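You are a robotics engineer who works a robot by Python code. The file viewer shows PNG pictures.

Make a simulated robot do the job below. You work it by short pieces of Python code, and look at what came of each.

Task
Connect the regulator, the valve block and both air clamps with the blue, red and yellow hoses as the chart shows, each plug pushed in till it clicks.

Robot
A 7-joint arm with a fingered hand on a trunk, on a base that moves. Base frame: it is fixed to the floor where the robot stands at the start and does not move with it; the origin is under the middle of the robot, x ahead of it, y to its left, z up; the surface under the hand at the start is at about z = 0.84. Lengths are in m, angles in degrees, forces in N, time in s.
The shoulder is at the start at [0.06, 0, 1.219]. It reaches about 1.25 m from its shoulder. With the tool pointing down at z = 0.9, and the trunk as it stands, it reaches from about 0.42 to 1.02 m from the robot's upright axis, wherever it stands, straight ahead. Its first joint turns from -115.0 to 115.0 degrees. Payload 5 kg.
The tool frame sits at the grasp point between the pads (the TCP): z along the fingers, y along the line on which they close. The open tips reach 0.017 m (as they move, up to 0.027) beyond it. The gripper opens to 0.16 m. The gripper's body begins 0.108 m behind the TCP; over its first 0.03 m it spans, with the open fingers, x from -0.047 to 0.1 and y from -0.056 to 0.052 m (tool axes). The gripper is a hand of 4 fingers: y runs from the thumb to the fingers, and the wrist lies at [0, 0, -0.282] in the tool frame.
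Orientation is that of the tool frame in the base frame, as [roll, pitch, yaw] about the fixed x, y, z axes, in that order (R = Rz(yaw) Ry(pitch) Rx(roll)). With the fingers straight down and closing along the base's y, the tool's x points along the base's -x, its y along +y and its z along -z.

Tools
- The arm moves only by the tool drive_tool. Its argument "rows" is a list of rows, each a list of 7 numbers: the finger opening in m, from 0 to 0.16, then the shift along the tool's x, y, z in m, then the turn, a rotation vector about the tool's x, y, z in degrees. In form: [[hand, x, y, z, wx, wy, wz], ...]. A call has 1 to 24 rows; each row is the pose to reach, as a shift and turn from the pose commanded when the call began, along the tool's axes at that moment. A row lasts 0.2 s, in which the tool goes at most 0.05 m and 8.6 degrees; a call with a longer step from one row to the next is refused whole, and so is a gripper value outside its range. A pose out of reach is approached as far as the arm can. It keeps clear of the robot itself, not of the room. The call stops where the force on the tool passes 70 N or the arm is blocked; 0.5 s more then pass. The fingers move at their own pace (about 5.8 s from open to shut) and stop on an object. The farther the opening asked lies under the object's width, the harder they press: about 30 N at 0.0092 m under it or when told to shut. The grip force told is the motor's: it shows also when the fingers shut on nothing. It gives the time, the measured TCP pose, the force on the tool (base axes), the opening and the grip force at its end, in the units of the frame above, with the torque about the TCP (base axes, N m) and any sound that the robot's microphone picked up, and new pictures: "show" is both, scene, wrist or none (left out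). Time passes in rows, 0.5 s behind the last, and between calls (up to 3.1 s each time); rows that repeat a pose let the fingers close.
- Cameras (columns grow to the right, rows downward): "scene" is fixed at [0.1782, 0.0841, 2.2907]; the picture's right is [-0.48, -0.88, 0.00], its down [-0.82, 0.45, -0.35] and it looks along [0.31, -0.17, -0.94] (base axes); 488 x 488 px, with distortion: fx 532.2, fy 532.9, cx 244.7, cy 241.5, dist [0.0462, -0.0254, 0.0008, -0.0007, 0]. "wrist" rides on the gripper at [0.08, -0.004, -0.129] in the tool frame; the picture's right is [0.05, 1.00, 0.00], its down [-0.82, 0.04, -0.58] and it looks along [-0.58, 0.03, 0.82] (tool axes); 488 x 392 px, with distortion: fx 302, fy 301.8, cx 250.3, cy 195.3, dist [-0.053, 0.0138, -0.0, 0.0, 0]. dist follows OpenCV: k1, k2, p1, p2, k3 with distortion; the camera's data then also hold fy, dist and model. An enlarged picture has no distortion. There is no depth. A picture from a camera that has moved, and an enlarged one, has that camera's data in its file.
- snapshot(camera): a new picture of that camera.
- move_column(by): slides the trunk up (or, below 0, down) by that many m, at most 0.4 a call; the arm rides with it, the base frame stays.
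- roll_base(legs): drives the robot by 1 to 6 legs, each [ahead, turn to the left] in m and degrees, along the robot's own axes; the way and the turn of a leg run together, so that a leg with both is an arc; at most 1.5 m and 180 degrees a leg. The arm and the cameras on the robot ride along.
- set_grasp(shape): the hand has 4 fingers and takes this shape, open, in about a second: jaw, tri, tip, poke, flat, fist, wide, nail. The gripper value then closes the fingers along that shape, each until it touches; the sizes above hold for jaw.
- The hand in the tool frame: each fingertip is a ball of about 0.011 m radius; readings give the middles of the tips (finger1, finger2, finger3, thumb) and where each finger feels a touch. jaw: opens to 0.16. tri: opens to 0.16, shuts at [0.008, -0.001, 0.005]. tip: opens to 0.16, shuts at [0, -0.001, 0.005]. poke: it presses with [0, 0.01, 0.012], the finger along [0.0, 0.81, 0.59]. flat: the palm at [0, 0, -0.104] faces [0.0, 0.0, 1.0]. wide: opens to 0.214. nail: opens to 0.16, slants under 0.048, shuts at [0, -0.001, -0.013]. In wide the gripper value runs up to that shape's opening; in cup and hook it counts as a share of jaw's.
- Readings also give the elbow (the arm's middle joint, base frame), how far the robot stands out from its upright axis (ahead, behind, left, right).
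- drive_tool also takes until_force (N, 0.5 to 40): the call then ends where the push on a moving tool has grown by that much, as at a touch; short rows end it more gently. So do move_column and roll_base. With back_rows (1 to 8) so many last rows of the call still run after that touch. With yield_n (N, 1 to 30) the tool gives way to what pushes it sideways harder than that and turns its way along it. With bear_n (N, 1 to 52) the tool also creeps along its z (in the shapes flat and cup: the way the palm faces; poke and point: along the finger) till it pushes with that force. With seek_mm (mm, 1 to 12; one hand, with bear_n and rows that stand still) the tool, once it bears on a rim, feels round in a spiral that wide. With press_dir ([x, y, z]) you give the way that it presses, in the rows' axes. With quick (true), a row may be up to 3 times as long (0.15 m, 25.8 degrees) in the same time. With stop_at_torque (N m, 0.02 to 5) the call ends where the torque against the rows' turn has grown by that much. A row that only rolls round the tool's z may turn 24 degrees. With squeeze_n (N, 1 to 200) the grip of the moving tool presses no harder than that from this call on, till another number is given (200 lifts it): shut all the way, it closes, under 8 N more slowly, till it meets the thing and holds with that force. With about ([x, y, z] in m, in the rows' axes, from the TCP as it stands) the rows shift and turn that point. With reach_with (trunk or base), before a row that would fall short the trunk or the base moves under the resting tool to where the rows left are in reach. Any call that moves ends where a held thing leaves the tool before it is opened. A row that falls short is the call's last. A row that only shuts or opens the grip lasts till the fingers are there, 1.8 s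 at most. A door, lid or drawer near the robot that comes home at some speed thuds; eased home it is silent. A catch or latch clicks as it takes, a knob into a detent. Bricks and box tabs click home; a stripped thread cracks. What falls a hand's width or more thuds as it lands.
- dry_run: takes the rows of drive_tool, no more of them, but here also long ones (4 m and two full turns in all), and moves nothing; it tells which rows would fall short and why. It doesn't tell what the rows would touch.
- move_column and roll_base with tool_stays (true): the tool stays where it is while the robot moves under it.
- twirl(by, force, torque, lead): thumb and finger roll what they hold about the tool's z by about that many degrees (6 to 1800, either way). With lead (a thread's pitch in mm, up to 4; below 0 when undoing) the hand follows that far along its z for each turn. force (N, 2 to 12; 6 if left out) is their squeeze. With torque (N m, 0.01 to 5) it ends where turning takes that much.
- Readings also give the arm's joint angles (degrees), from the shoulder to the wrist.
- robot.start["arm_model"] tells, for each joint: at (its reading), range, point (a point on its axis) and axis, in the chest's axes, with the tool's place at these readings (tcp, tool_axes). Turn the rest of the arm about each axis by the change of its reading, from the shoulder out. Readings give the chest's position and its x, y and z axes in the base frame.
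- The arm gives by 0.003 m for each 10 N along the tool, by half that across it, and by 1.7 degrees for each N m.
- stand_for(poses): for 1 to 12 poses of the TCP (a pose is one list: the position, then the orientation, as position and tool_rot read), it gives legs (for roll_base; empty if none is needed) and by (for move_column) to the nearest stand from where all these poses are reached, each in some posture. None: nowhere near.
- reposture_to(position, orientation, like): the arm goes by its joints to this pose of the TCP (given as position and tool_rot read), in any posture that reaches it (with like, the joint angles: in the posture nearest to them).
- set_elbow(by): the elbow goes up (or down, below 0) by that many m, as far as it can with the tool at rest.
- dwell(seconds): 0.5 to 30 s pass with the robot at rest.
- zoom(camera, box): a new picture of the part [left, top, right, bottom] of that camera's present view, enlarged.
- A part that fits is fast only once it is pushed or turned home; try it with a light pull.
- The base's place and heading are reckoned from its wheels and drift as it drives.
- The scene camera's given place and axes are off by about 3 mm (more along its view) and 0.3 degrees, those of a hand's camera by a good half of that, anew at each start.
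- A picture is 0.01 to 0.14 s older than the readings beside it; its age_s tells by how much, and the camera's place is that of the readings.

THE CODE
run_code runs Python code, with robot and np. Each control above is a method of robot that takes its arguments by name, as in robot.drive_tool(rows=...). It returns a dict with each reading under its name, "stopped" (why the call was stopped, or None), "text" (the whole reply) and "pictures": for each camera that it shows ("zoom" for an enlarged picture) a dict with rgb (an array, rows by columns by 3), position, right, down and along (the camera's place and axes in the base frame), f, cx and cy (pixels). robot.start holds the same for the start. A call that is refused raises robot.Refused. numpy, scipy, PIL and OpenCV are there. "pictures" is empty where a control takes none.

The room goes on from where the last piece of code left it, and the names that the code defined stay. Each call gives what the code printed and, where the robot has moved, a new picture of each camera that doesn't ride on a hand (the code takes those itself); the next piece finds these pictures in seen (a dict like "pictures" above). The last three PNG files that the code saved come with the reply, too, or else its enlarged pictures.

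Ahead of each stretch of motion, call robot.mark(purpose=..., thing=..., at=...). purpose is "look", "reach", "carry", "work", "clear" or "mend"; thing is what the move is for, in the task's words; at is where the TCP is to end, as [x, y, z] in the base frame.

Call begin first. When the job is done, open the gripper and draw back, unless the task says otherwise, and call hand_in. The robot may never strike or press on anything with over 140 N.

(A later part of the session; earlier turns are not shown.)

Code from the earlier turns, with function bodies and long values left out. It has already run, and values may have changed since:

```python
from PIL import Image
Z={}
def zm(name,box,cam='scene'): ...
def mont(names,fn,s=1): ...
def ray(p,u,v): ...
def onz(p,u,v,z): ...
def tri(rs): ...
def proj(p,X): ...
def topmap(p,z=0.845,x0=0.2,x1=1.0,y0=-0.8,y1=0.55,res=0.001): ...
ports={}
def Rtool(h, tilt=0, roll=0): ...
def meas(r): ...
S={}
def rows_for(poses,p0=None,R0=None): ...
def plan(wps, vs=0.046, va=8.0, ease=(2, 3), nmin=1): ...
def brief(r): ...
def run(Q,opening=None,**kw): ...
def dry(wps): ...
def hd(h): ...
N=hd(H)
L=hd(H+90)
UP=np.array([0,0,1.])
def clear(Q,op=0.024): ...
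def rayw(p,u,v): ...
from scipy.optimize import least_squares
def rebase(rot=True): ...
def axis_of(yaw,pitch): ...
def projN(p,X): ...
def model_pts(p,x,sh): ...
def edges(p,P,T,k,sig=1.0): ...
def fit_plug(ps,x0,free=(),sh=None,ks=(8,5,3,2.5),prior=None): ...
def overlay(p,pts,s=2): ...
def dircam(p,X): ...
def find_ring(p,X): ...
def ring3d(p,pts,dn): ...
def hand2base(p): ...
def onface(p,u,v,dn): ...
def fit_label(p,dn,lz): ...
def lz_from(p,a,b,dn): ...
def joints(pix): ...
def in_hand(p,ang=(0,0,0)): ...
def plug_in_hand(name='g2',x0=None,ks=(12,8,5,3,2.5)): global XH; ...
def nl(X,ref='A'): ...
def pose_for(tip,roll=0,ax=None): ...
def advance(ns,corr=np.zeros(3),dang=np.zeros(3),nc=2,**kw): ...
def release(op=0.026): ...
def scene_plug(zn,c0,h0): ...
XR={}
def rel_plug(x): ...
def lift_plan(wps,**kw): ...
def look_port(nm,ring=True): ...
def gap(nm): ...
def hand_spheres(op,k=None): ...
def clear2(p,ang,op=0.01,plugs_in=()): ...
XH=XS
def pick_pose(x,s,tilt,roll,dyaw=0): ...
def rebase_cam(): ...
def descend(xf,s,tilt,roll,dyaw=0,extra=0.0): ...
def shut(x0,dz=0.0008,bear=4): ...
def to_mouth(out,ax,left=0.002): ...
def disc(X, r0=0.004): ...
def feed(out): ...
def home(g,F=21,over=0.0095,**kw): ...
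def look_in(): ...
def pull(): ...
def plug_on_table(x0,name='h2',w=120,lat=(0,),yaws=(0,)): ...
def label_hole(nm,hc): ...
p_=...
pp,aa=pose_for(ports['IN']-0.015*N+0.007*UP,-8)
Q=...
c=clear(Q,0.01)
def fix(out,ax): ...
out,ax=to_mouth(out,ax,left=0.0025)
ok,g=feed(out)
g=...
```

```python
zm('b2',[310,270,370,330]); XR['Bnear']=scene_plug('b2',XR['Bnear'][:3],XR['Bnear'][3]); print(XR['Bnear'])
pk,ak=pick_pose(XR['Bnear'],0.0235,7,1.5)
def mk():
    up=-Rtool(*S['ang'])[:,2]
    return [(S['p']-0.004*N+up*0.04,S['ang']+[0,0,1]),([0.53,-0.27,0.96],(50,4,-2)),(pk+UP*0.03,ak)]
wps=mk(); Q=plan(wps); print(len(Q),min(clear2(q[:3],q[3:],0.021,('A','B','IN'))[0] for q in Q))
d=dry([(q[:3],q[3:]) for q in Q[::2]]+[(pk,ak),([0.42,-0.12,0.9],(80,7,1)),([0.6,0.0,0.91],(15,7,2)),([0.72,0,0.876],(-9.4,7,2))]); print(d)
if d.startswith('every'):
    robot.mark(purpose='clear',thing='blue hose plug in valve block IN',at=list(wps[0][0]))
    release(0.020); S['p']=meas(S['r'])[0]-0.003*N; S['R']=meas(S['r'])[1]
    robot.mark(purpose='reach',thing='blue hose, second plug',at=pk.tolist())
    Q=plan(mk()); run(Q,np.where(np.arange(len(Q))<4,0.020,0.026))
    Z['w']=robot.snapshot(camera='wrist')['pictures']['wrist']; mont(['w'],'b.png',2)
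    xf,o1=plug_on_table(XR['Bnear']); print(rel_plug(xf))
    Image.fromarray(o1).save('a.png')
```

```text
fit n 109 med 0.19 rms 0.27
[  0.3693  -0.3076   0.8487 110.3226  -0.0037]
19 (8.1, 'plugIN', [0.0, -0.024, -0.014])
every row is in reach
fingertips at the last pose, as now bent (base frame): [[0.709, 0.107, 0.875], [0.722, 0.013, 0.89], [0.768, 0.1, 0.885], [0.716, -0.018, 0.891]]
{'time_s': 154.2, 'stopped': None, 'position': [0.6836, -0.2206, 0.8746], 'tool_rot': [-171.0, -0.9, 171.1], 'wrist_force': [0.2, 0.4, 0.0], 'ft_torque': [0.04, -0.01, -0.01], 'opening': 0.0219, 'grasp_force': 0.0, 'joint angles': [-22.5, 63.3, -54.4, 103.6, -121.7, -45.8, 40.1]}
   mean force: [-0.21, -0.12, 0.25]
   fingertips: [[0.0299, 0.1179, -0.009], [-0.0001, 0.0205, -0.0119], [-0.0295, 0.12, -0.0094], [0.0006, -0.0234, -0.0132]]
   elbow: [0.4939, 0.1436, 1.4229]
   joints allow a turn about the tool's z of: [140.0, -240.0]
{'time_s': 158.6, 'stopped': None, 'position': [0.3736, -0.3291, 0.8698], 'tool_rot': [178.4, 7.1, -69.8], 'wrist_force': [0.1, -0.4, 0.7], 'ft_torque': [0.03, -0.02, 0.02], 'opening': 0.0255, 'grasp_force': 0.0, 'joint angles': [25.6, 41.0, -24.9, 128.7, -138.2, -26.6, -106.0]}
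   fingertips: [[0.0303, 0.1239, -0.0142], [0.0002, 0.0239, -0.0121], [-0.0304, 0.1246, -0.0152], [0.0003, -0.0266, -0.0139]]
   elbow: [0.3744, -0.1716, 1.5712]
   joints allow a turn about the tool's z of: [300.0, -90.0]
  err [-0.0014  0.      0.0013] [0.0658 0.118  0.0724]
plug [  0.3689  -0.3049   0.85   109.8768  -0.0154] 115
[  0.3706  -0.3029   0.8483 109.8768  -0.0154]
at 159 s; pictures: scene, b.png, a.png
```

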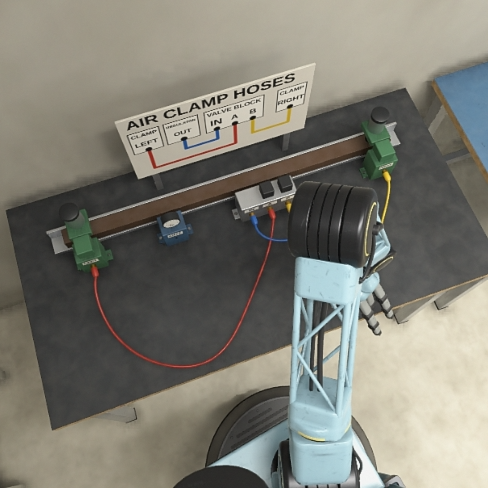

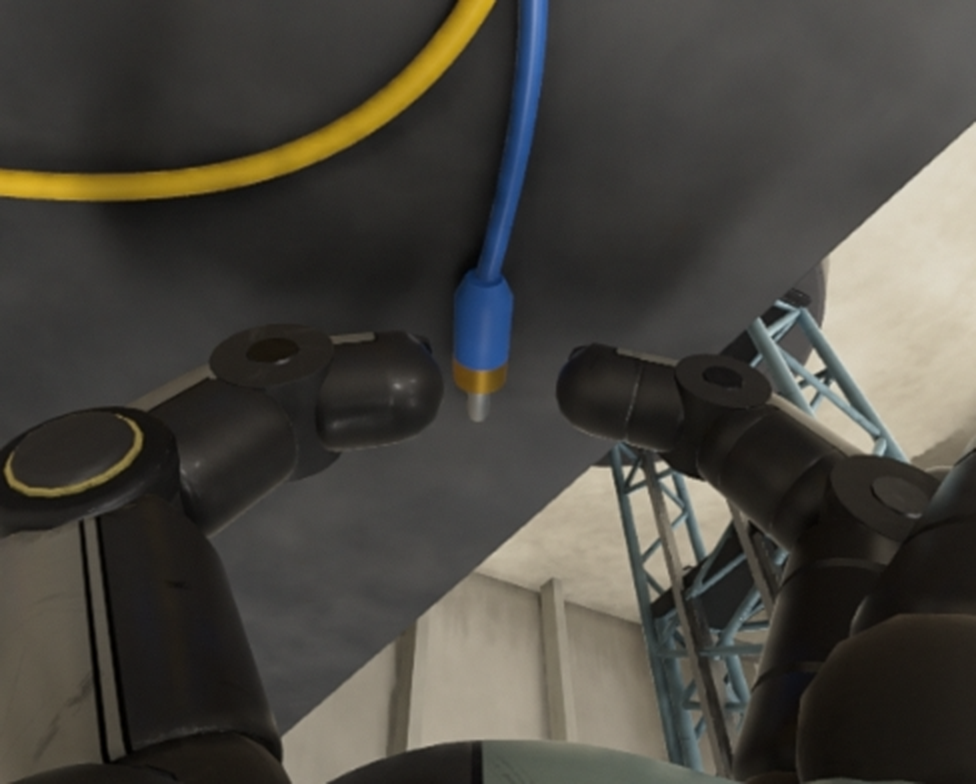

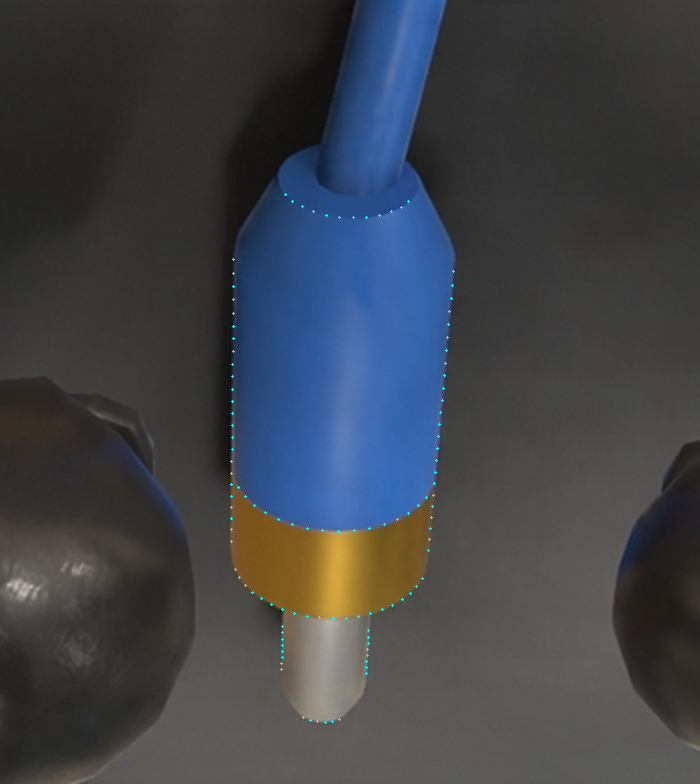

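```python
descend(xf,0.023,7,1.2,extra=0.0008)
hz=XH[2]-XH[0]*np.tan(np.radians(XH[4])); print(hz)
if hz>0.0088 and 0.019<XH[0]<0.0255 and abs(XH[3])<4:
    x0=XH.copy(); x0[1]=-0.002; shut(x0,dz=0.0006,bear=3.5)
```

```text
STOPPED
{'time_s': 161.5, 'stopped': "stopped in row 11: the force on the tool changed by as much as was asked; the commanded pose now lies on the row's line, as far along as the tool got", 'position': [0.3738, -0.3237, 0.8392], 'tool_rot': [179.0, 6.9, -70.2], 'wrist_force': [0.9, 0.2, 1.3], 'ft_torque': [0.01, -0.01, 0.03], 'opening': 0.0262, 'grasp_force': 0.1, 'joint angles': [29.0, 43.7, -20.6, 128.6, -134.3, -22.9, -109.2]}
   fingertips: [[0.0303, 0.1239, -0.0142], [0.0008, 0.0231, -0.0121], [-0.0304, 0.1246, -0.0152], [-0.0002, -0.0254, -0.0143]]
   touch: [-, -, -, [0.008, -0.0151, -0.0025]]
   elbow: [0.3832, -0.1936, 1.5533]
   joints allow a turn about the tool's z of: [300.0, -90.0]
   stopped in row 11: the force on the tool changed by as much as was asked; the commanded pose now lies on the row's line, as far along as the tool got
  err [0. 0. 0.] [-0.0225 -0.2285  0.0452]
fit n 111 med 0.2 rms 0.59
in hand [ 0.0229 -0.002   0.0073 -0.0028 -7.054 ] tip [ 0.0397 -0.002   0.0052] grip [ 0.003  -0.002   0.0098]
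0.010159005681298213
{'time_s': 163.2, 'stopped': None, 'position': [0.3733, -0.3261, 0.8388], 'tool_rot': [179.0, 6.9, -70.2], 'wrist_force': [-0.7, -0.2, 1.8], 'ft_torque': [-0.06, 0.04, -0.01], 'opening': 0.0119, 'grasp_force': 4.9, 'joint angles': [29.0, 43.8, -20.6, 128.6, -134.2, -22.8, -109.2]}
   fingertips: [[0.0299, 0.1101, -0.0041], [-0.0003, 0.0155, -0.0117], [-0.0301, 0.1075, -0.0028], [0.0002, -0.0201, -0.0146]]
   touch: [[0.0349, 0.1025, -0.0037], [-0.0001, 0.0057, -0.0097], -, [0.0021, -0.0091, -0.0098]]
   elbow: [0.38, -0.1941, 1.5516]
   joints allow a turn about the tool's z of: [300.0, -90.0]
fit n 81 med 0.23 rms 0.45
in hand [ 0.0234 -0.0016  0.008   1.3822 -6.9745] tip [ 0.0403 -0.0012  0.0059] grip [ 0.0035 -0.0021  0.0104]
axis height at the pinch 0.010855106756851569
at 163 s; pictures: scene, a.png
```

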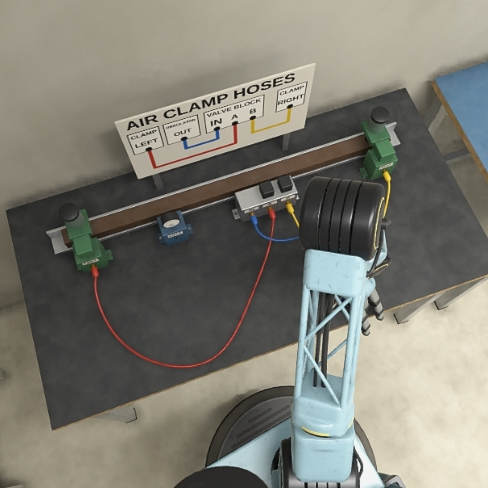

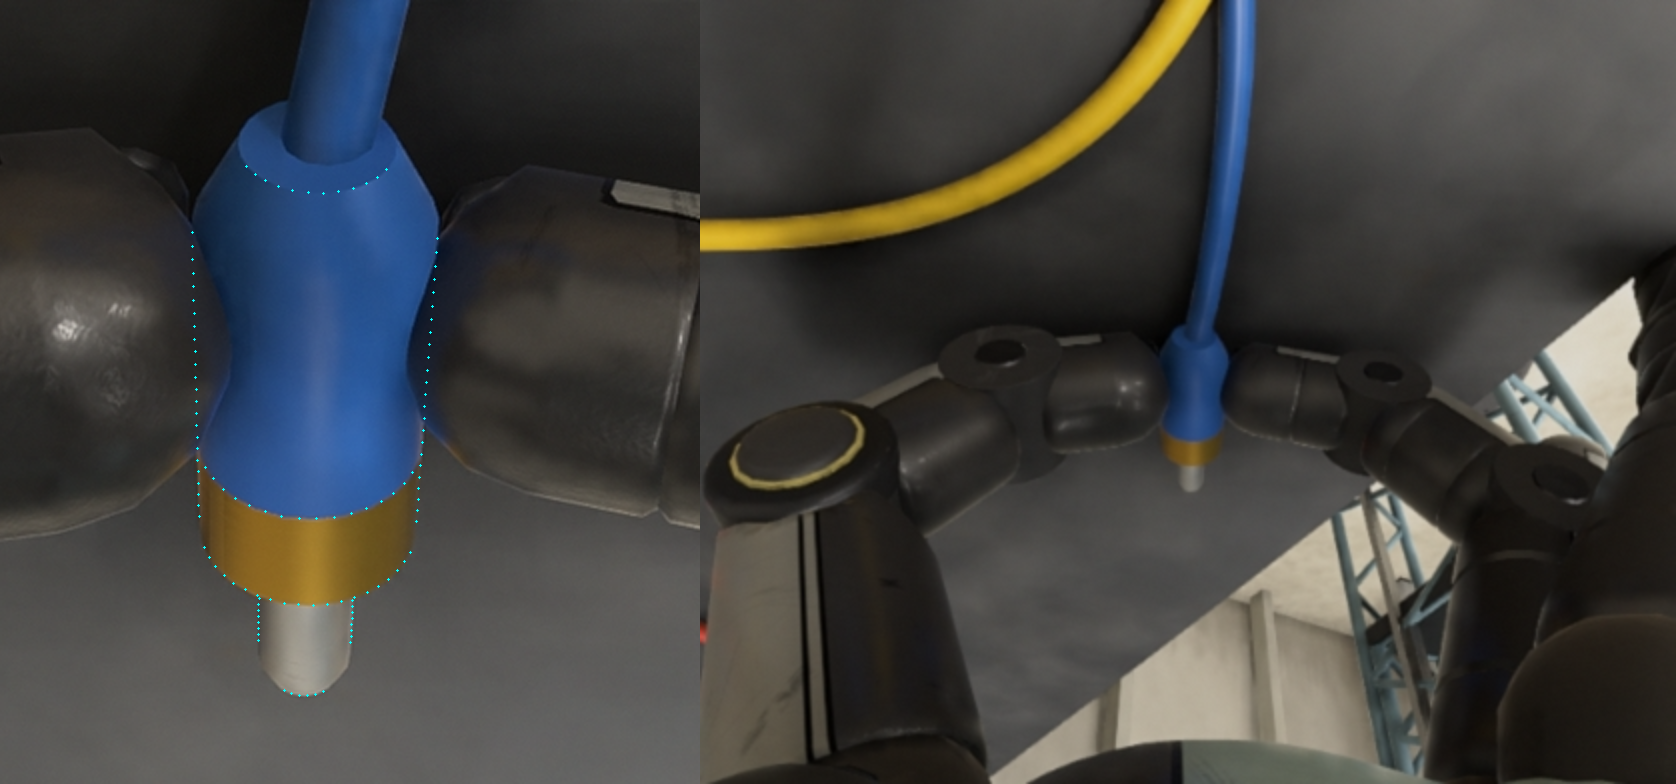

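```python
S['port']='OUT'; rebase_cam(); S['R']=Rtool(109.85,6.9,1.1); S['p'][2]-=0.0005
ports['OUT']=np.array([0.741,-0.0035,0.8857])
p_,a_=pose_for(ports['OUT']+0.016*N,2); print(a_,clear2(p_,a_,0.008))
pp,aa=pose_for(ports['OUT']-0.015*N+0.002*UP,2); print(pp,aa)
Q=lift_plan([([0.375,-0.20,0.888],(96,7,1)),([0.48,0.04,0.915],(48,7,2)),([0.63,0.025,0.895],(0,7,2)),(pp,aa)],vs=0.04,va=7.8,ease=(1,3))
c=clear(Q,0.01); print(c,np.linalg.norm(Q[:,:3]-[0.669,-0.22,0.886],axis=1).max())
d=dry([(q[:3],q[3:]) for q in Q[::3]]+[(pp+0.04*N,aa)]); print(d)
if c[0][0]>0.004 and d.startswith('every'):
    robot.mark(purpose='carry',thing='blue hose plug to regulator OUT',at=pp.tolist())
    run(Q,squeeze_n=22); out,ax=look_port('OUT',ring=False)
```

```text
(np.float64(-10.772771256328586), np.float64(6.928557765317582), 2) [(4.1, 'OUT9', [-0.041, -0.013, -0.112]), (16.7, 'OUT8', [0.0, -0.041, -0.022]), (17.7, 'table', [0.03, 0.095, 0.004])]
[0.6879 0.0078 0.877 ] (np.float64(-10.772771256328586), np.float64(6.928557765317582), 2)
((0.0336, 'OUT', [-0.041, 0.024, -0.112]), 23, 24) 0.3262265044812386
every row is in reach
fingertips at the last pose, as now bent (base frame): [[0.719, 0.117, 0.881], [0.729, 0.018, 0.889], [0.777, 0.102, 0.886], [0.722, -0.016, 0.89]]
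{'time_s': 168.8, 'stopped': None, 'position': [0.6889, 0.0099, 0.8772], 'tool_rot': [177.9, 7.0, 169.1], 'wrist_force': [0.1, 1.2, -1.3], 'ft_torque': [-0.01, -0.02, 0.0], 'opening': 0.0083, 'grasp_force': 22.0, 'joint angles': [-32.2, 50.9, -40.1, 113.9, -113.3, -32.9, 46.3]}
   fingertips: [[0.0295, 0.0994, 0.0024], [-0.0004, 0.0131, -0.0118], [-0.0303, 0.0954, 0.0037], [0.0003, -0.0182, -0.0146]]
   touch: [-, [0.0001, 0.0059, -0.0114], -, [0.0001, -0.0089, -0.0117]]
   elbow: [0.4211, 0.1926, 1.5107]
   joints allow a turn about the tool's z of: [130.0, -260.0]
  err [0.001  0.0021 0.0002] [ 0.0687 -0.0904  0.1261]
fit n 82 med 0.24 rms 0.53
in hand [ 0.0235 -0.0017  0.0074  1.019  -6.9934] tip [ 0.0404 -0.0014  0.0054] grip [ 0.0037 -0.002   0.0099]
label 0.04198 0.01706
label hole [ 0.7411 -0.0041  0.8846] to go n,l,z [ 0.0161 -0.0022 -0.0007]
ring hole [ 0.7411 -0.0041  0.8846] to go n,l,z [ 0.0161 -0.0022 -0.0007]
axis -9.52466898117597 -0.01659302554499803 cam-derived tcp - commanded [-0.0008  0.0018 -0.0018]
at 169 s; pictures: scene, a.png, b.png
```

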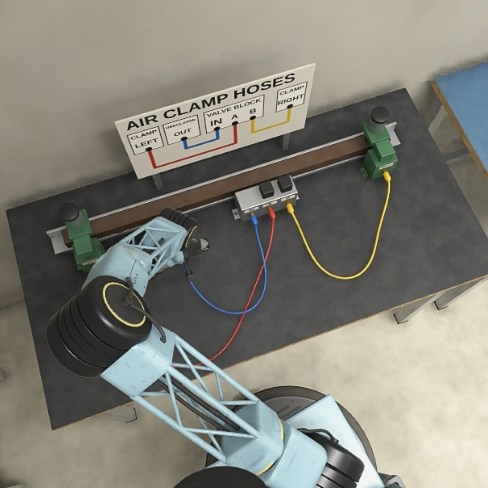

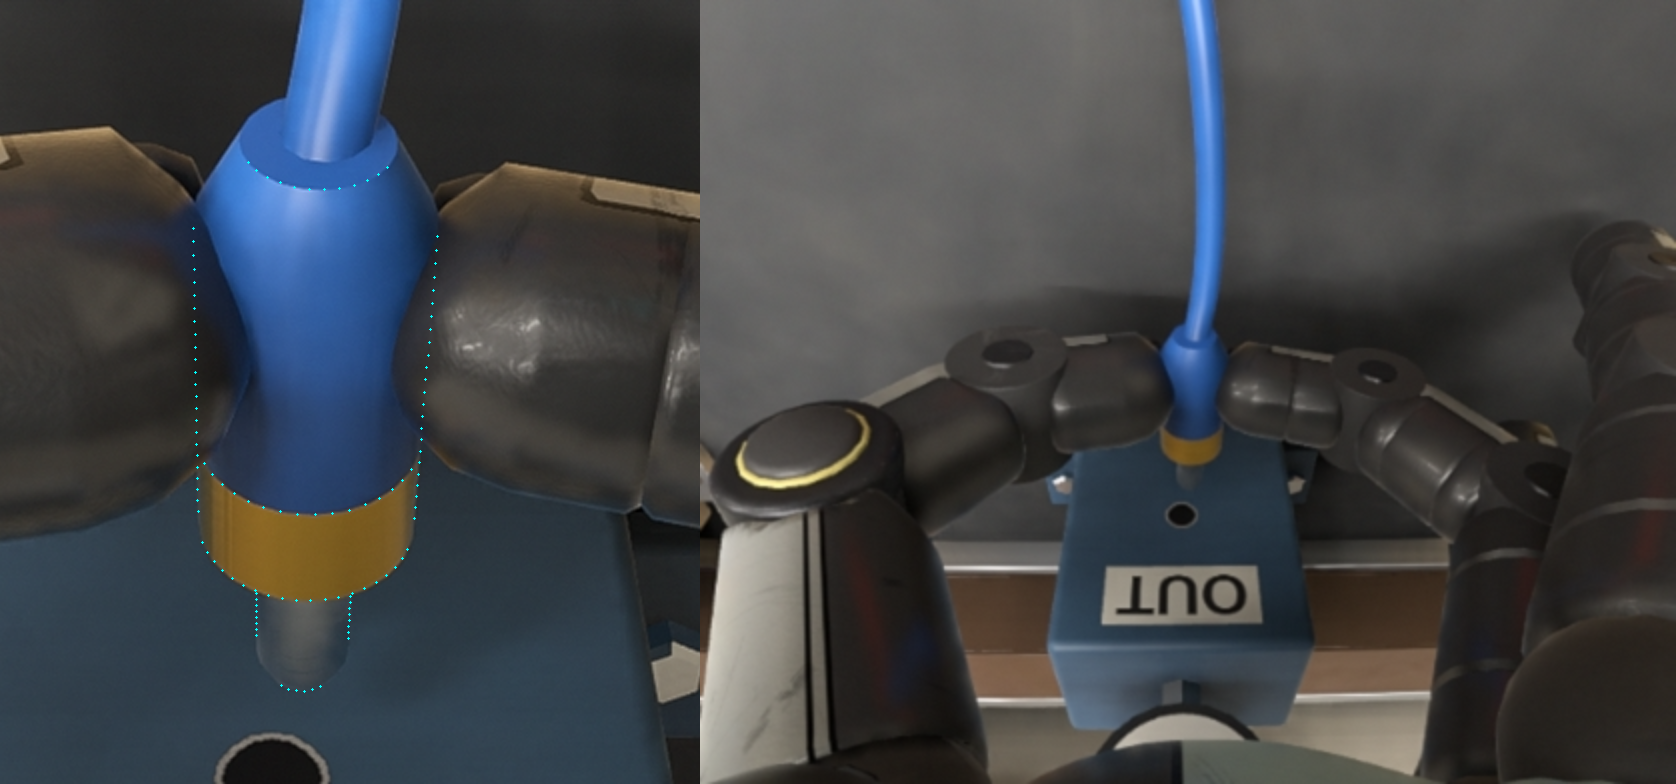

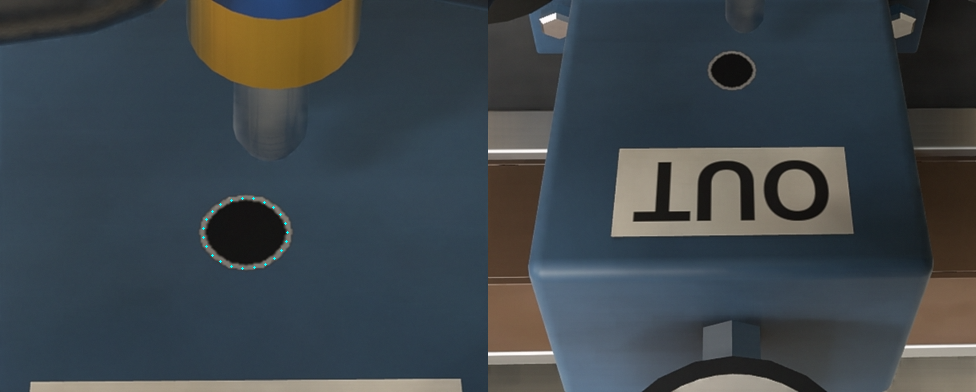

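```python
X,e=tri([ray(Z['face'],731-488,356),ray(Z['reg'],722-488,230)]); hO=np.array([0.7411,-0.0041,0.8846]); print((X-hO)@N,(X-hO)@L,X[2],e)
sb=(X-hO)@N
print([nl(onface(Z['reg'],*q,onz(Z['reg'],741.5-488,298,0.8857)@N+sb),'OUT') for q in [(700-488,166),(722-488,230)]])
# palm's front edge at full depth, for heights along the hand
p_,a_=pose_for(ports['OUT']+0.0165*N,2)
for xz in [(-0.042,-0.095),(-0.047,-0.108),(-0.05,-0.12),(-0.05,-0.14)]:
    P=p_+Rtool(*a_)@[xz[0],0,xz[1]]; print(xz,nl(P,'OUT'))
```

```text
0.006936978359117287 -0.0002199049262240849 0.9364082931488079 [0.00010424345031375239, 0.00010424345031375526]
[array([ 0.0046, -0.0005,  1.0069]), array([ 0.0046, -0.0007,  0.9423])]
(-0.042, -0.095) [ 0.0072 -0.0016  0.9749]
(-0.047, -0.108) [ 0.0106 -0.0021  0.9884]
(-0.05, -0.12) [ 0.0121 -0.0025  1.0006]
(-0.05, -0.14) [ 0.0097 -0.0032  1.0205]
at 169 s; pictures: none, as the robot has not moved
```

```python
p=Z['reg']; hS=onz(p,741.5-488,298,0.8857); t=np.linspace(0,2*np.pi,40)[:,None]; ims=[]
for th,R_ in((0,0.026),(8,0.0255),(15,0.025)):
    u=UP*np.cos(np.radians(th))+N*np.sin(np.radians(th)); bot=onz(p,722-488,230,0.9372); P=bot+u*R_+R_*(np.cos(t)*L+np.sin(t)*u)
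    ims.append(overlay(p,P,3)[300:780,380:880]); print((bot-hS)@N)
Image.fromarray(np.hstack(ims)).save('a.png')
zm('ga',[180,310,300,392],'wrist'); mont(['ga'],'b.png',1.5)
```

```text
0.009105754148140117
0.009105754148140117
0.009105754148140117
at 169 s; pictures: a.png, b.png
```

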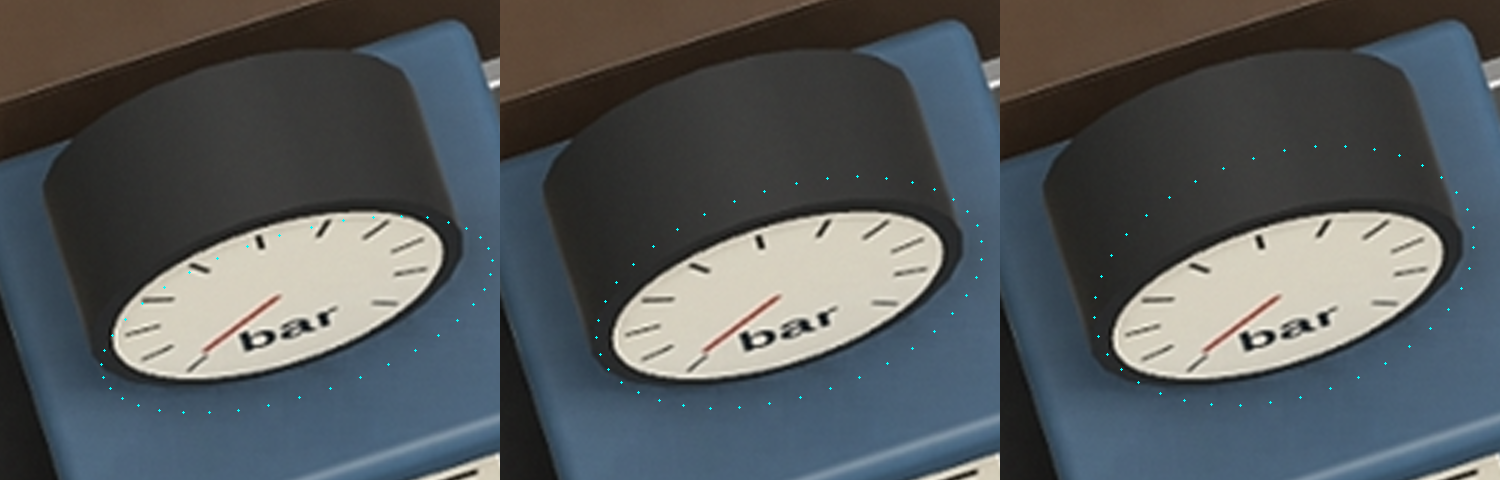

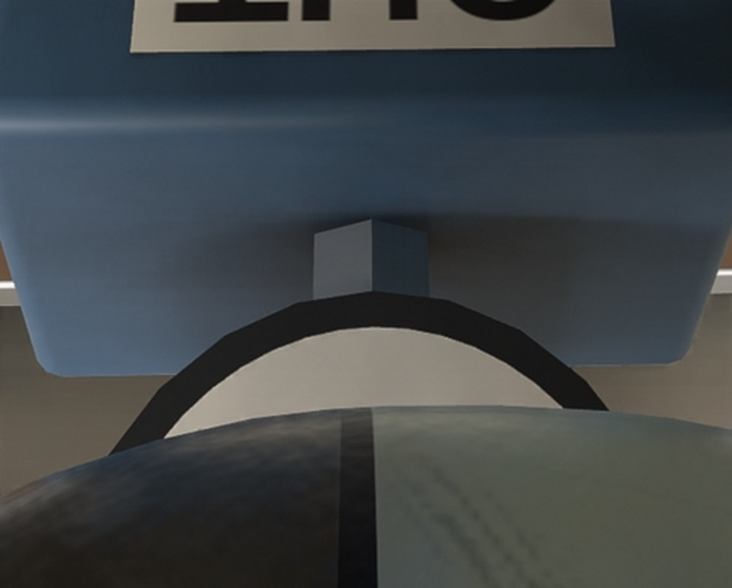

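```python
robot.mark(purpose='work',thing='blue hose plug into regulator OUT',at=p_.tolist())
a2=ax-UP*np.radians(0.8); out,ax=to_mouth(out,a2/np.linalg.norm(a2),left=0.0025)
```

```text
0.016111751238324225 [-0.0002 -0.0023 -0.0012] [0.1533 0.8172 0.    ]
{'time_s': 170.1, 'stopped': None, 'position': [0.702, 0.0059, 0.8749], 'tool_rot': [178.2, 7.6, 169.2], 'wrist_force': [0.3, 0.0, -0.5], 'ft_torque': [-0.01, -0.04, 0.0], 'opening': 0.0083, 'grasp_force': 22.3, 'joint angles': [-31.8, 51.8, -40.4, 112.3, -113.5, -33.2, 46.7]}
   fingertips: [[0.0295, 0.0994, 0.0024], [-0.0004, 0.0131, -0.0118], [-0.0303, 0.0954, 0.0037], [0.0003, -0.0182, -0.0146]]
   touch: [-, [-0.0002, 0.0059, -0.0103], -, [0.0006, -0.0096, -0.0121]]
   elbow: [0.4247, 0.1913, 1.5038]
   joints allow a turn about the tool's z of: [130.0, -260.0]
  err [ 0.0009  0.0026 -0.0009] [-0.186   0.1792  0.0623]
went n,l,z [ 0.0136 -0.0018 -0.0023] force n,l,z [ 0.3  0.  -0.5] tcp to face 0.04001157834774308
fit n 85 med 0.23 rms 0.6
in hand [ 0.0234 -0.0017  0.0075  1.0614 -7.0305] tip [ 0.0403 -0.0014  0.0054] grip [ 0.0036 -0.0021  0.0099]
label 0.04191 0.01708
label hole [ 0.7412 -0.0049  0.8856] to go n,l,z [ 0.003  -0.0006  0.0007]
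ring hole [ 0.7412 -0.0049  0.8856] to go n,l,z [ 0.003  -0.0006  0.0007]
axis -9.57560771241748 0.47675744450673263 cam-derived tcp - commanded [-0.001   0.0019 -0.0015]
at 170 s; pictures: scene, a.png, b.png
```

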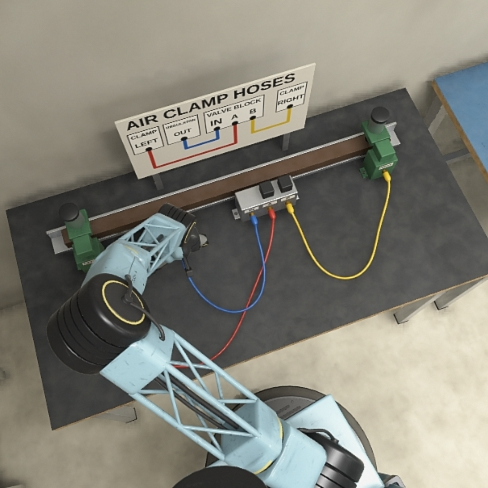

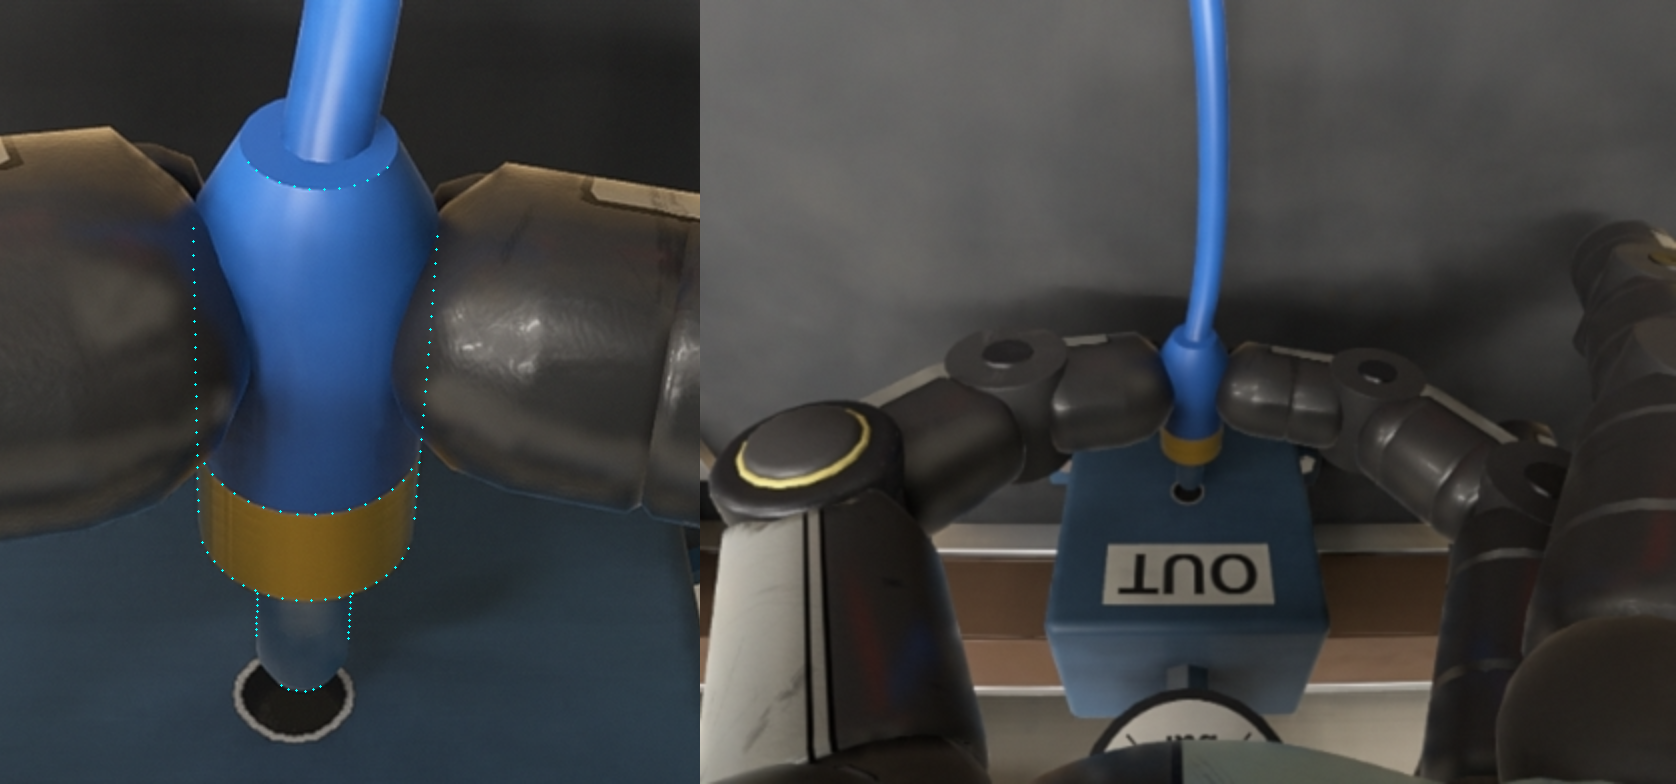

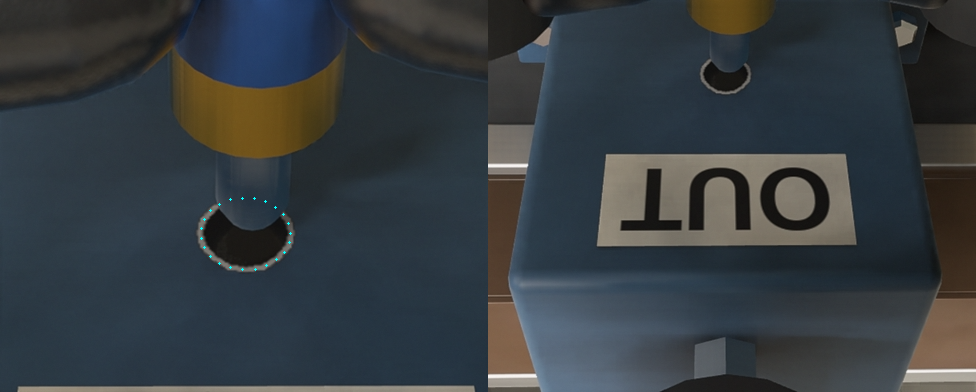

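```python
ok,g=feed(out)
if ok:
    snapped,g=home(g,squeeze_n=27,dang=[0,0.8,0],nc=5); print('snapped',snapped)
    if snapped: pull()
```

```text
{'time_s': 172.4, 'stopped': None, 'position': [0.7106, 0.0043, 0.8754], 'tool_rot': [178.1, 7.6, 169.2], 'wrist_force': [-3.2, 0.4, -0.4], 'ft_torque': [-0.01, -0.01, -0.03], 'opening': 0.0083, 'grasp_force': 22.2, 'joint angles': [-31.6, 52.5, -40.8, 110.9, -114.1, -34.1, 47.6]}
   fingertips: [[0.0293, 0.0979, 0.0026], [-0.0004, 0.0131, -0.0118], [-0.0303, 0.0954, 0.0037], [0.0003, -0.0182, -0.0146]]
   touch: [-, [0.0003, 0.0061, -0.0109], -, [0.0002, -0.0091, -0.0122]]
   elbow: [0.4299, 0.1924, 1.4988]
   joints allow a turn about the tool's z of: [130.0, -260.0]
  err [-0.0011  0.0034 -0.0011] [-0.0887  0.1606  0.0756]
went n,l,z [ 0.0087 -0.0002  0.0005] force n,l,z [-3.2 -0.1 -0.4] tcp to face 0.031265736218336504
in hand [ 0.0251 -0.0018  0.0056  0.6243 -5.9254] 62
label 0.04164 0.01704
collar to hole n,l,z [ 0.0087 -0.0002  0.0014]
entered True
STOPPED
{'time_s': 175.7, 'stopped': "stopped in row 13: the force on the tool changed by as much as was asked; the commanded pose now lies on the row's line, as far along as the tool got", 'position': [0.7204, 0.0019, 0.8753], 'tool_rot': [177.9, 8.7, 169.2], 'wrist_force': [-7.0, 1.6, -0.6], 'ft_torque': [-0.01, -0.05, -0.01], 'opening': 0.0084, 'grasp_force': 26.8, 'joint angles': [-31.0, 52.7, -40.4, 110.2, -113.0, -33.4, 46.7]}
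   fingertips: [[0.0305, 0.0942, 0.0051], [-0.0004, 0.0131, -0.0118], [-0.0303, 0.0954, 0.0037], [0.0003, -0.0182, -0.0146]]
   touch: [-, [-0.0002, 0.0054, -0.0119], -, [0.0004, -0.0093, -0.013]]
   elbow: [0.4303, 0.1887, 1.4955]
   joints allow a turn about the tool's z of: [130.0, -250.0]
   heard: snap
   stopped in row 13: the force on the tool changed by as much as was asked; the commanded pose now lies on the row's line, as far along as the tool got
  err [0. 0. 0.] [ 0.0453 -0.1711  0.1316]
went n,l,z [ 0.0101 -0.0008 -0.0001] force n,l,z [-7.2  0.4 -0.6] tcp to face 0.021205346725208282
in hand [ 0.0224 -0.0018  0.0077  0.6919 -8.8779] 58
label 0.04189 0.01711
collar to hole n,l,z [ 0.0013 -0.     -0.0005]
snapped True
{'time_s': 176.8, 'stopped': None, 'position': [0.7197, 0.0016, 0.8739], 'tool_rot': [178.0, 8.7, 169.3], 'wrist_force': [10.2, 1.0, -0.2], 'ft_torque': [-0.04, 0.12, 0.04], 'opening': 0.0083, 'grasp_force': 26.7, 'joint angles': [-31.0, 52.6, -40.4, 110.4, -112.9, -33.4, 46.4]}
   mean force: [10.59, 0.44, -0.05]
   fingertips: [[0.0305, 0.0942, 0.0051], [-0.0004, 0.0131, -0.0118], [-0.0303, 0.0954, 0.0037], [0.0003, -0.0182, -0.0146]]
   touch: [-, [0.0003, 0.0062, -0.0109], -, [0.001, -0.0095, -0.0123]]
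   elbow: [0.4303, 0.1887, 1.4955]
   joints allow a turn about the tool's z of: [130.0, -250.0]
  err [ 0.0057 -0.0014 -0.0014] [-0.0517 -0.1525  0.2166]
went n,l,z [-0.0006 -0.0004 -0.0014] force n,l,z [10.4  2.2 -0. ] tcp to face 0.02184694944966071
in hand [ 0.0235 -0.0014  0.0077  1.4384 -7.3978] 62
label 0.04189 0.01707
collar to hole n,l,z [ 0.0017  0.0002 -0.0001]
at 177 s; pictures: scene, a.png
```

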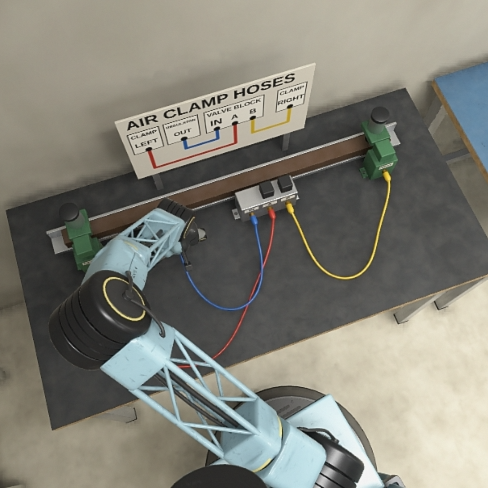

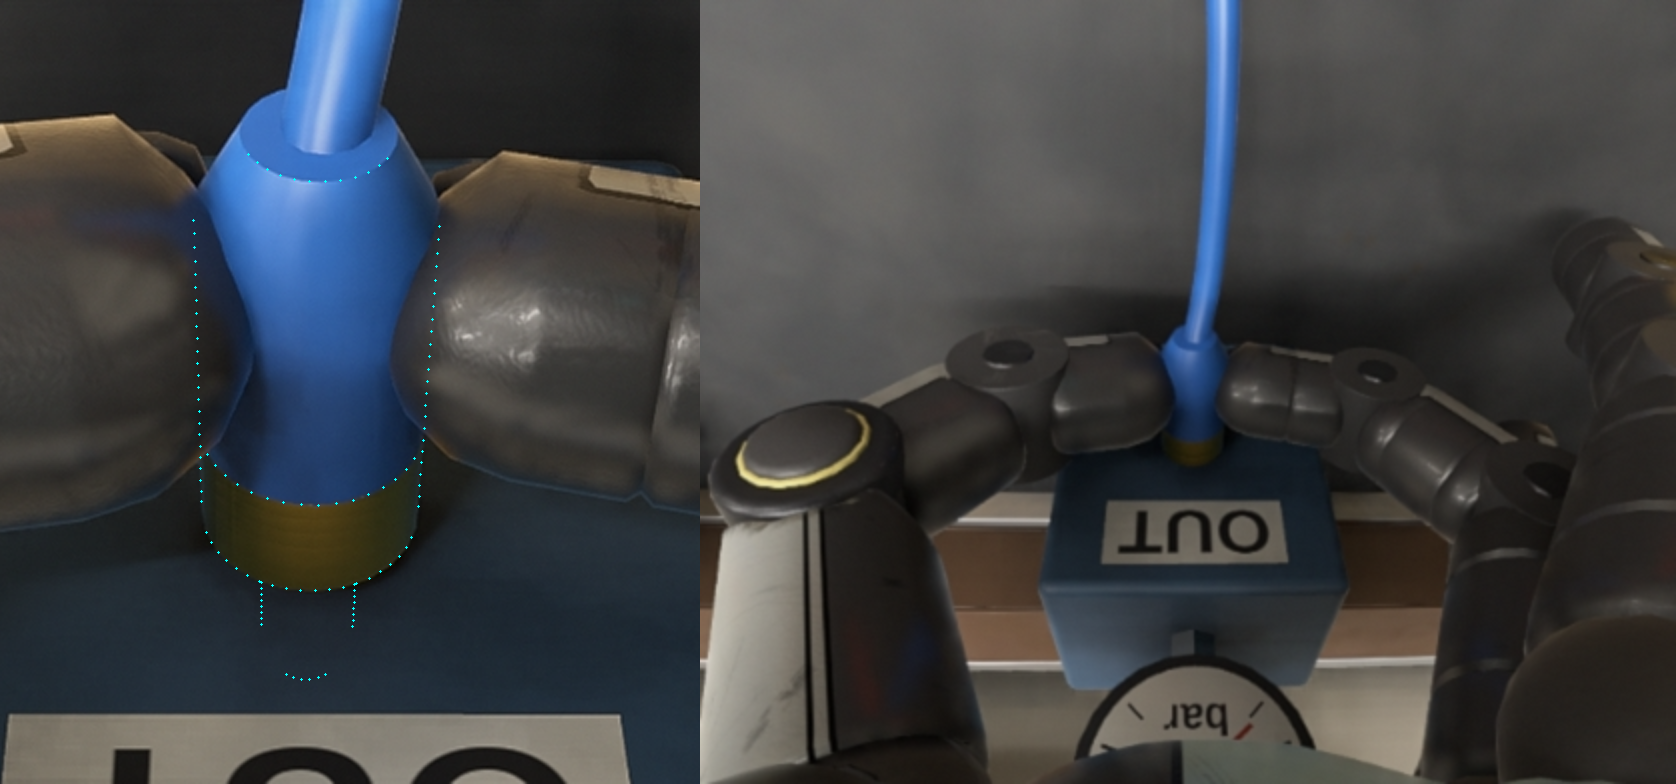

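```python
robot.mark(purpose='clear',thing='blue hose plug in regulator OUT',at=[0.54,0.02,1.10])
release(0.027); S['p']=meas(S['r'])[0]-0.003*N; S['R']=meas(S['r'])[1]
Q=plan([(S['p']-0.012*N+UP*0.045,S['ang']),([0.54,0.02,1.10],(-9.4,5,0))],vs=0.04)
print(clear(Q[4:],0.08))
run(Q,np.where(np.arange(len(Q))<3,0.027,0.16))
zm('f1',[226,165,306,245]); zm('f2',[350,130,420,200]); zm('f3',[140,200,210,270]); zm('f4',[55,220,125,290])
Z['w']=robot.snapshot(camera='wrist')['pictures']['wrist']
for k in('OUT','LEFT'):
    u=proj(Z['w'],ports[k]); print(k,u)
    if 40<u[0]<448 and 32<u[1]<360: zm('w'+k,[int(u[0]-40),int(u[1]-36),int(u[0]+40),int(u[1]+28)],'wrist')
mont(['f1','f2'],'a.png',1.4); mont(['f3','f4'],'b.png',1.4); mont([k for k in('w','wOUT','wLEFT') if k in Z],'c.png')
```

```text
{'time_s': 179.0, 'stopped': None, 'position': [0.7188, 0.0019, 0.8762], 'tool_rot': [177.9, 8.6, 169.1], 'wrist_force': [-0.4, -0.5, -0.2], 'ft_torque': [0.0, -0.02, -0.03], 'opening': 0.0285, 'grasp_force': 0.0, 'joint angles': [-31.1, 52.6, -40.5, 110.5, -112.9, -33.4, 46.5]}
   mean force: [0.9, 0.36, 0.09]
   fingertips: [[0.0293, 0.1229, -0.014], [-0.0009, 0.0233, -0.012], [-0.0303, 0.1233, -0.0136], [-0.0003, -0.0271, -0.0147]]
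   elbow: [0.4314, 0.1874, 1.4939]
   joints allow a turn about the tool's z of: [130.0, -250.0]
((0.1121, 'OUT', [0.0, 0.054, -0.012]), 0, 6)
{'time_s': 181.5, 'stopped': None, 'position': [0.5411, 0.0214, 1.0986], 'tool_rot': [179.8, 5.1, 170.4], 'wrist_force': [0.3, -0.7, 1.0], 'ft_torque': [-0.03, 0.01, 0.0], 'opening': 0.1324, 'grasp_force': 0.0, 'joint angles': [-65.4, 25.3, -73.1, 130.3, -143.1, -42.6, 66.9]}
   fingertips: [[0.0304, 0.1252, -0.015], [0.0, 0.0809, 0.0072], [-0.0309, 0.1244, -0.0151], [0.0002, -0.0817, 0.0045]]
   elbow: [0.1935, 0.1839, 1.6662]
   joints allow a turn about the tool's z of: [130.0, -250.0]
  err [ 0.0011  0.0014 -0.0014] [ 0.18   -0.1315 -0.1824]
OUT [249.5229 200.4938]
LEFT [409.0191 206.8404]
at 182 s; pictures: scene, a.png, b.png, c.png
```

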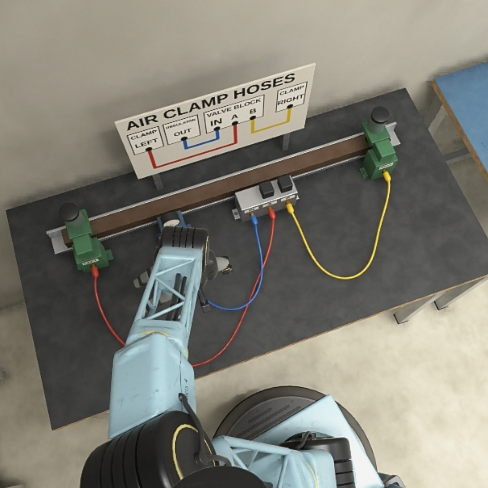

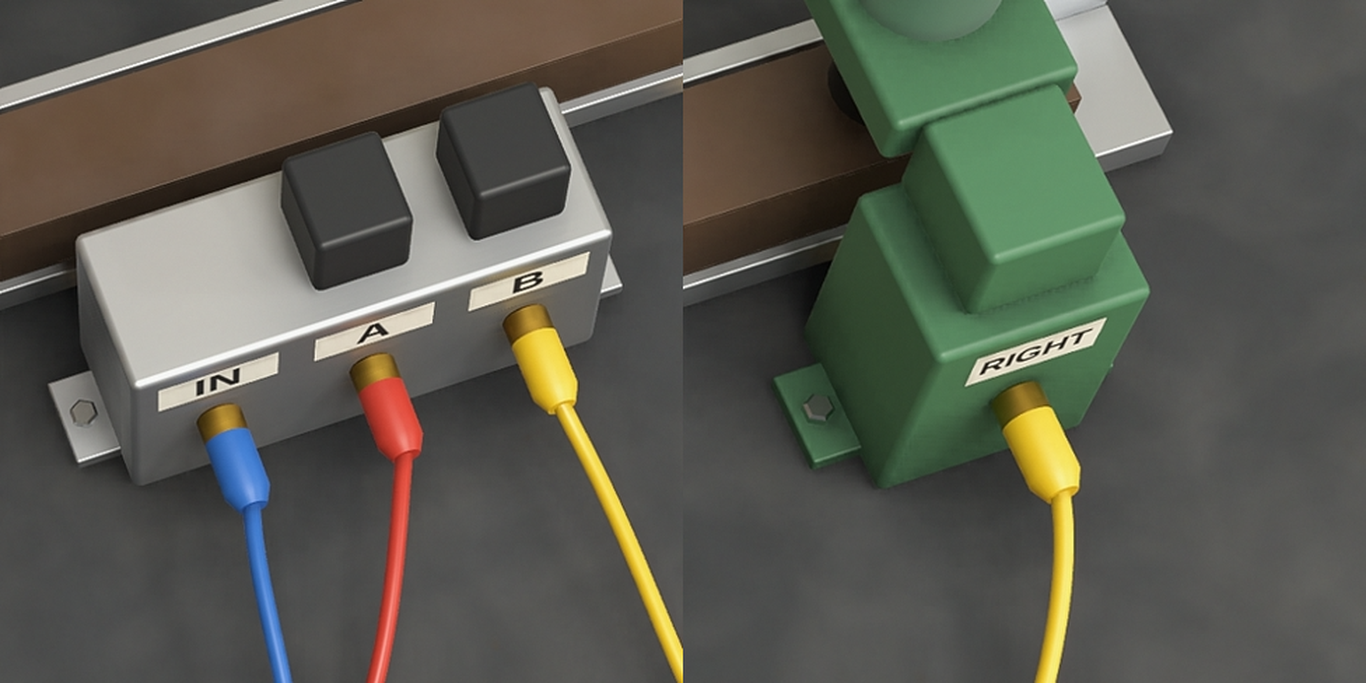

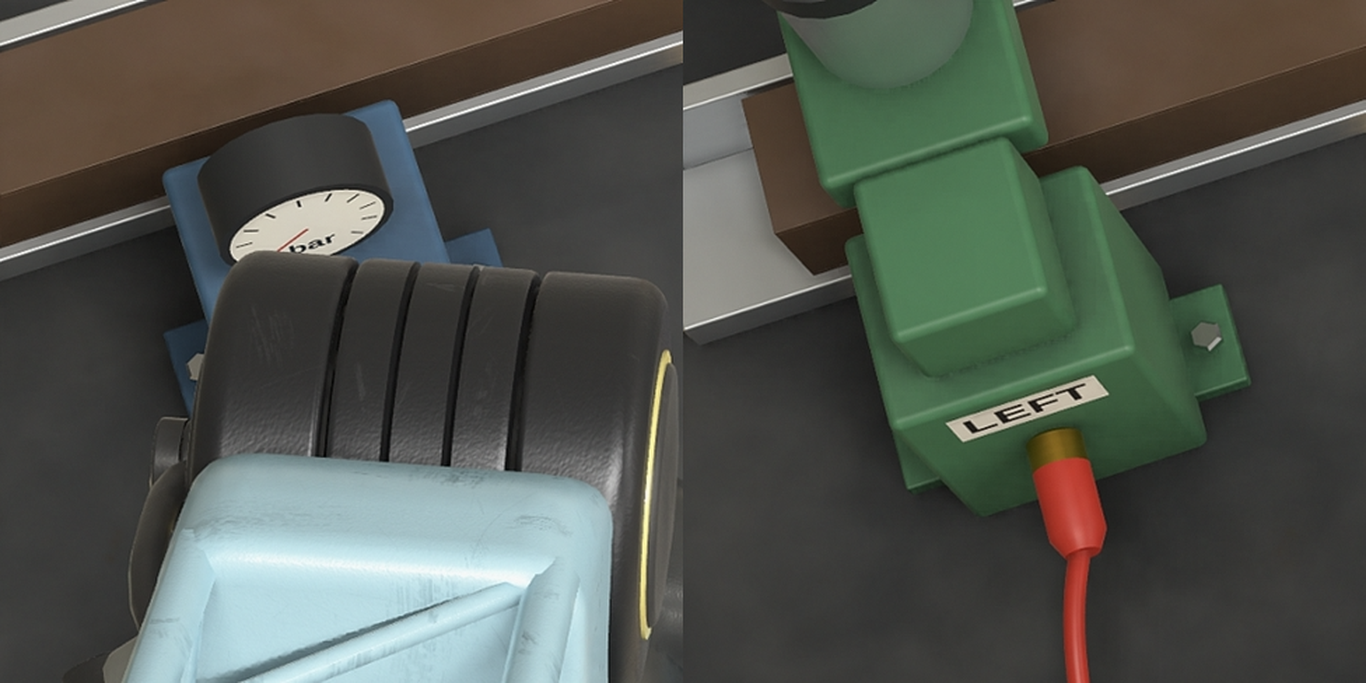

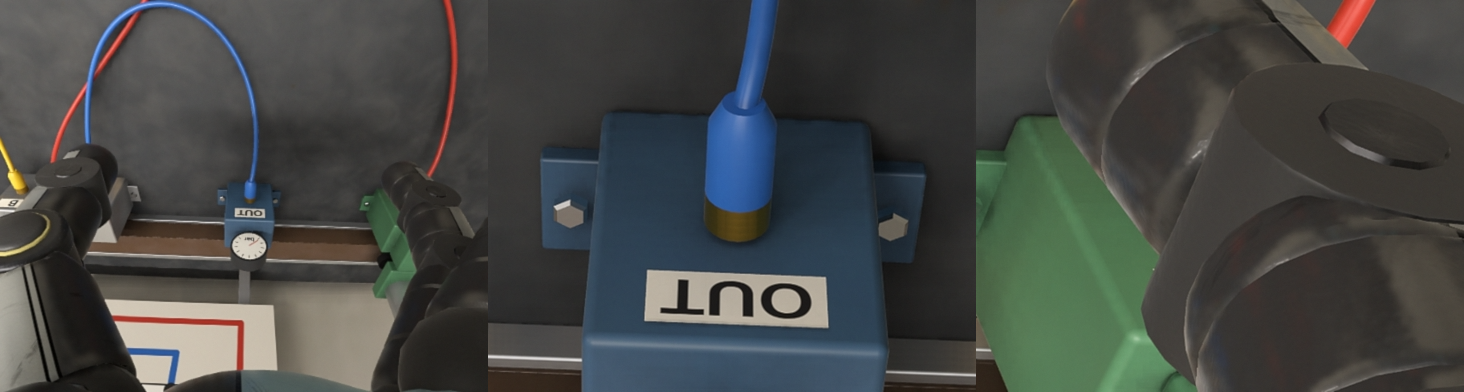

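Request:
hand_in()

```text
Handed in.
```

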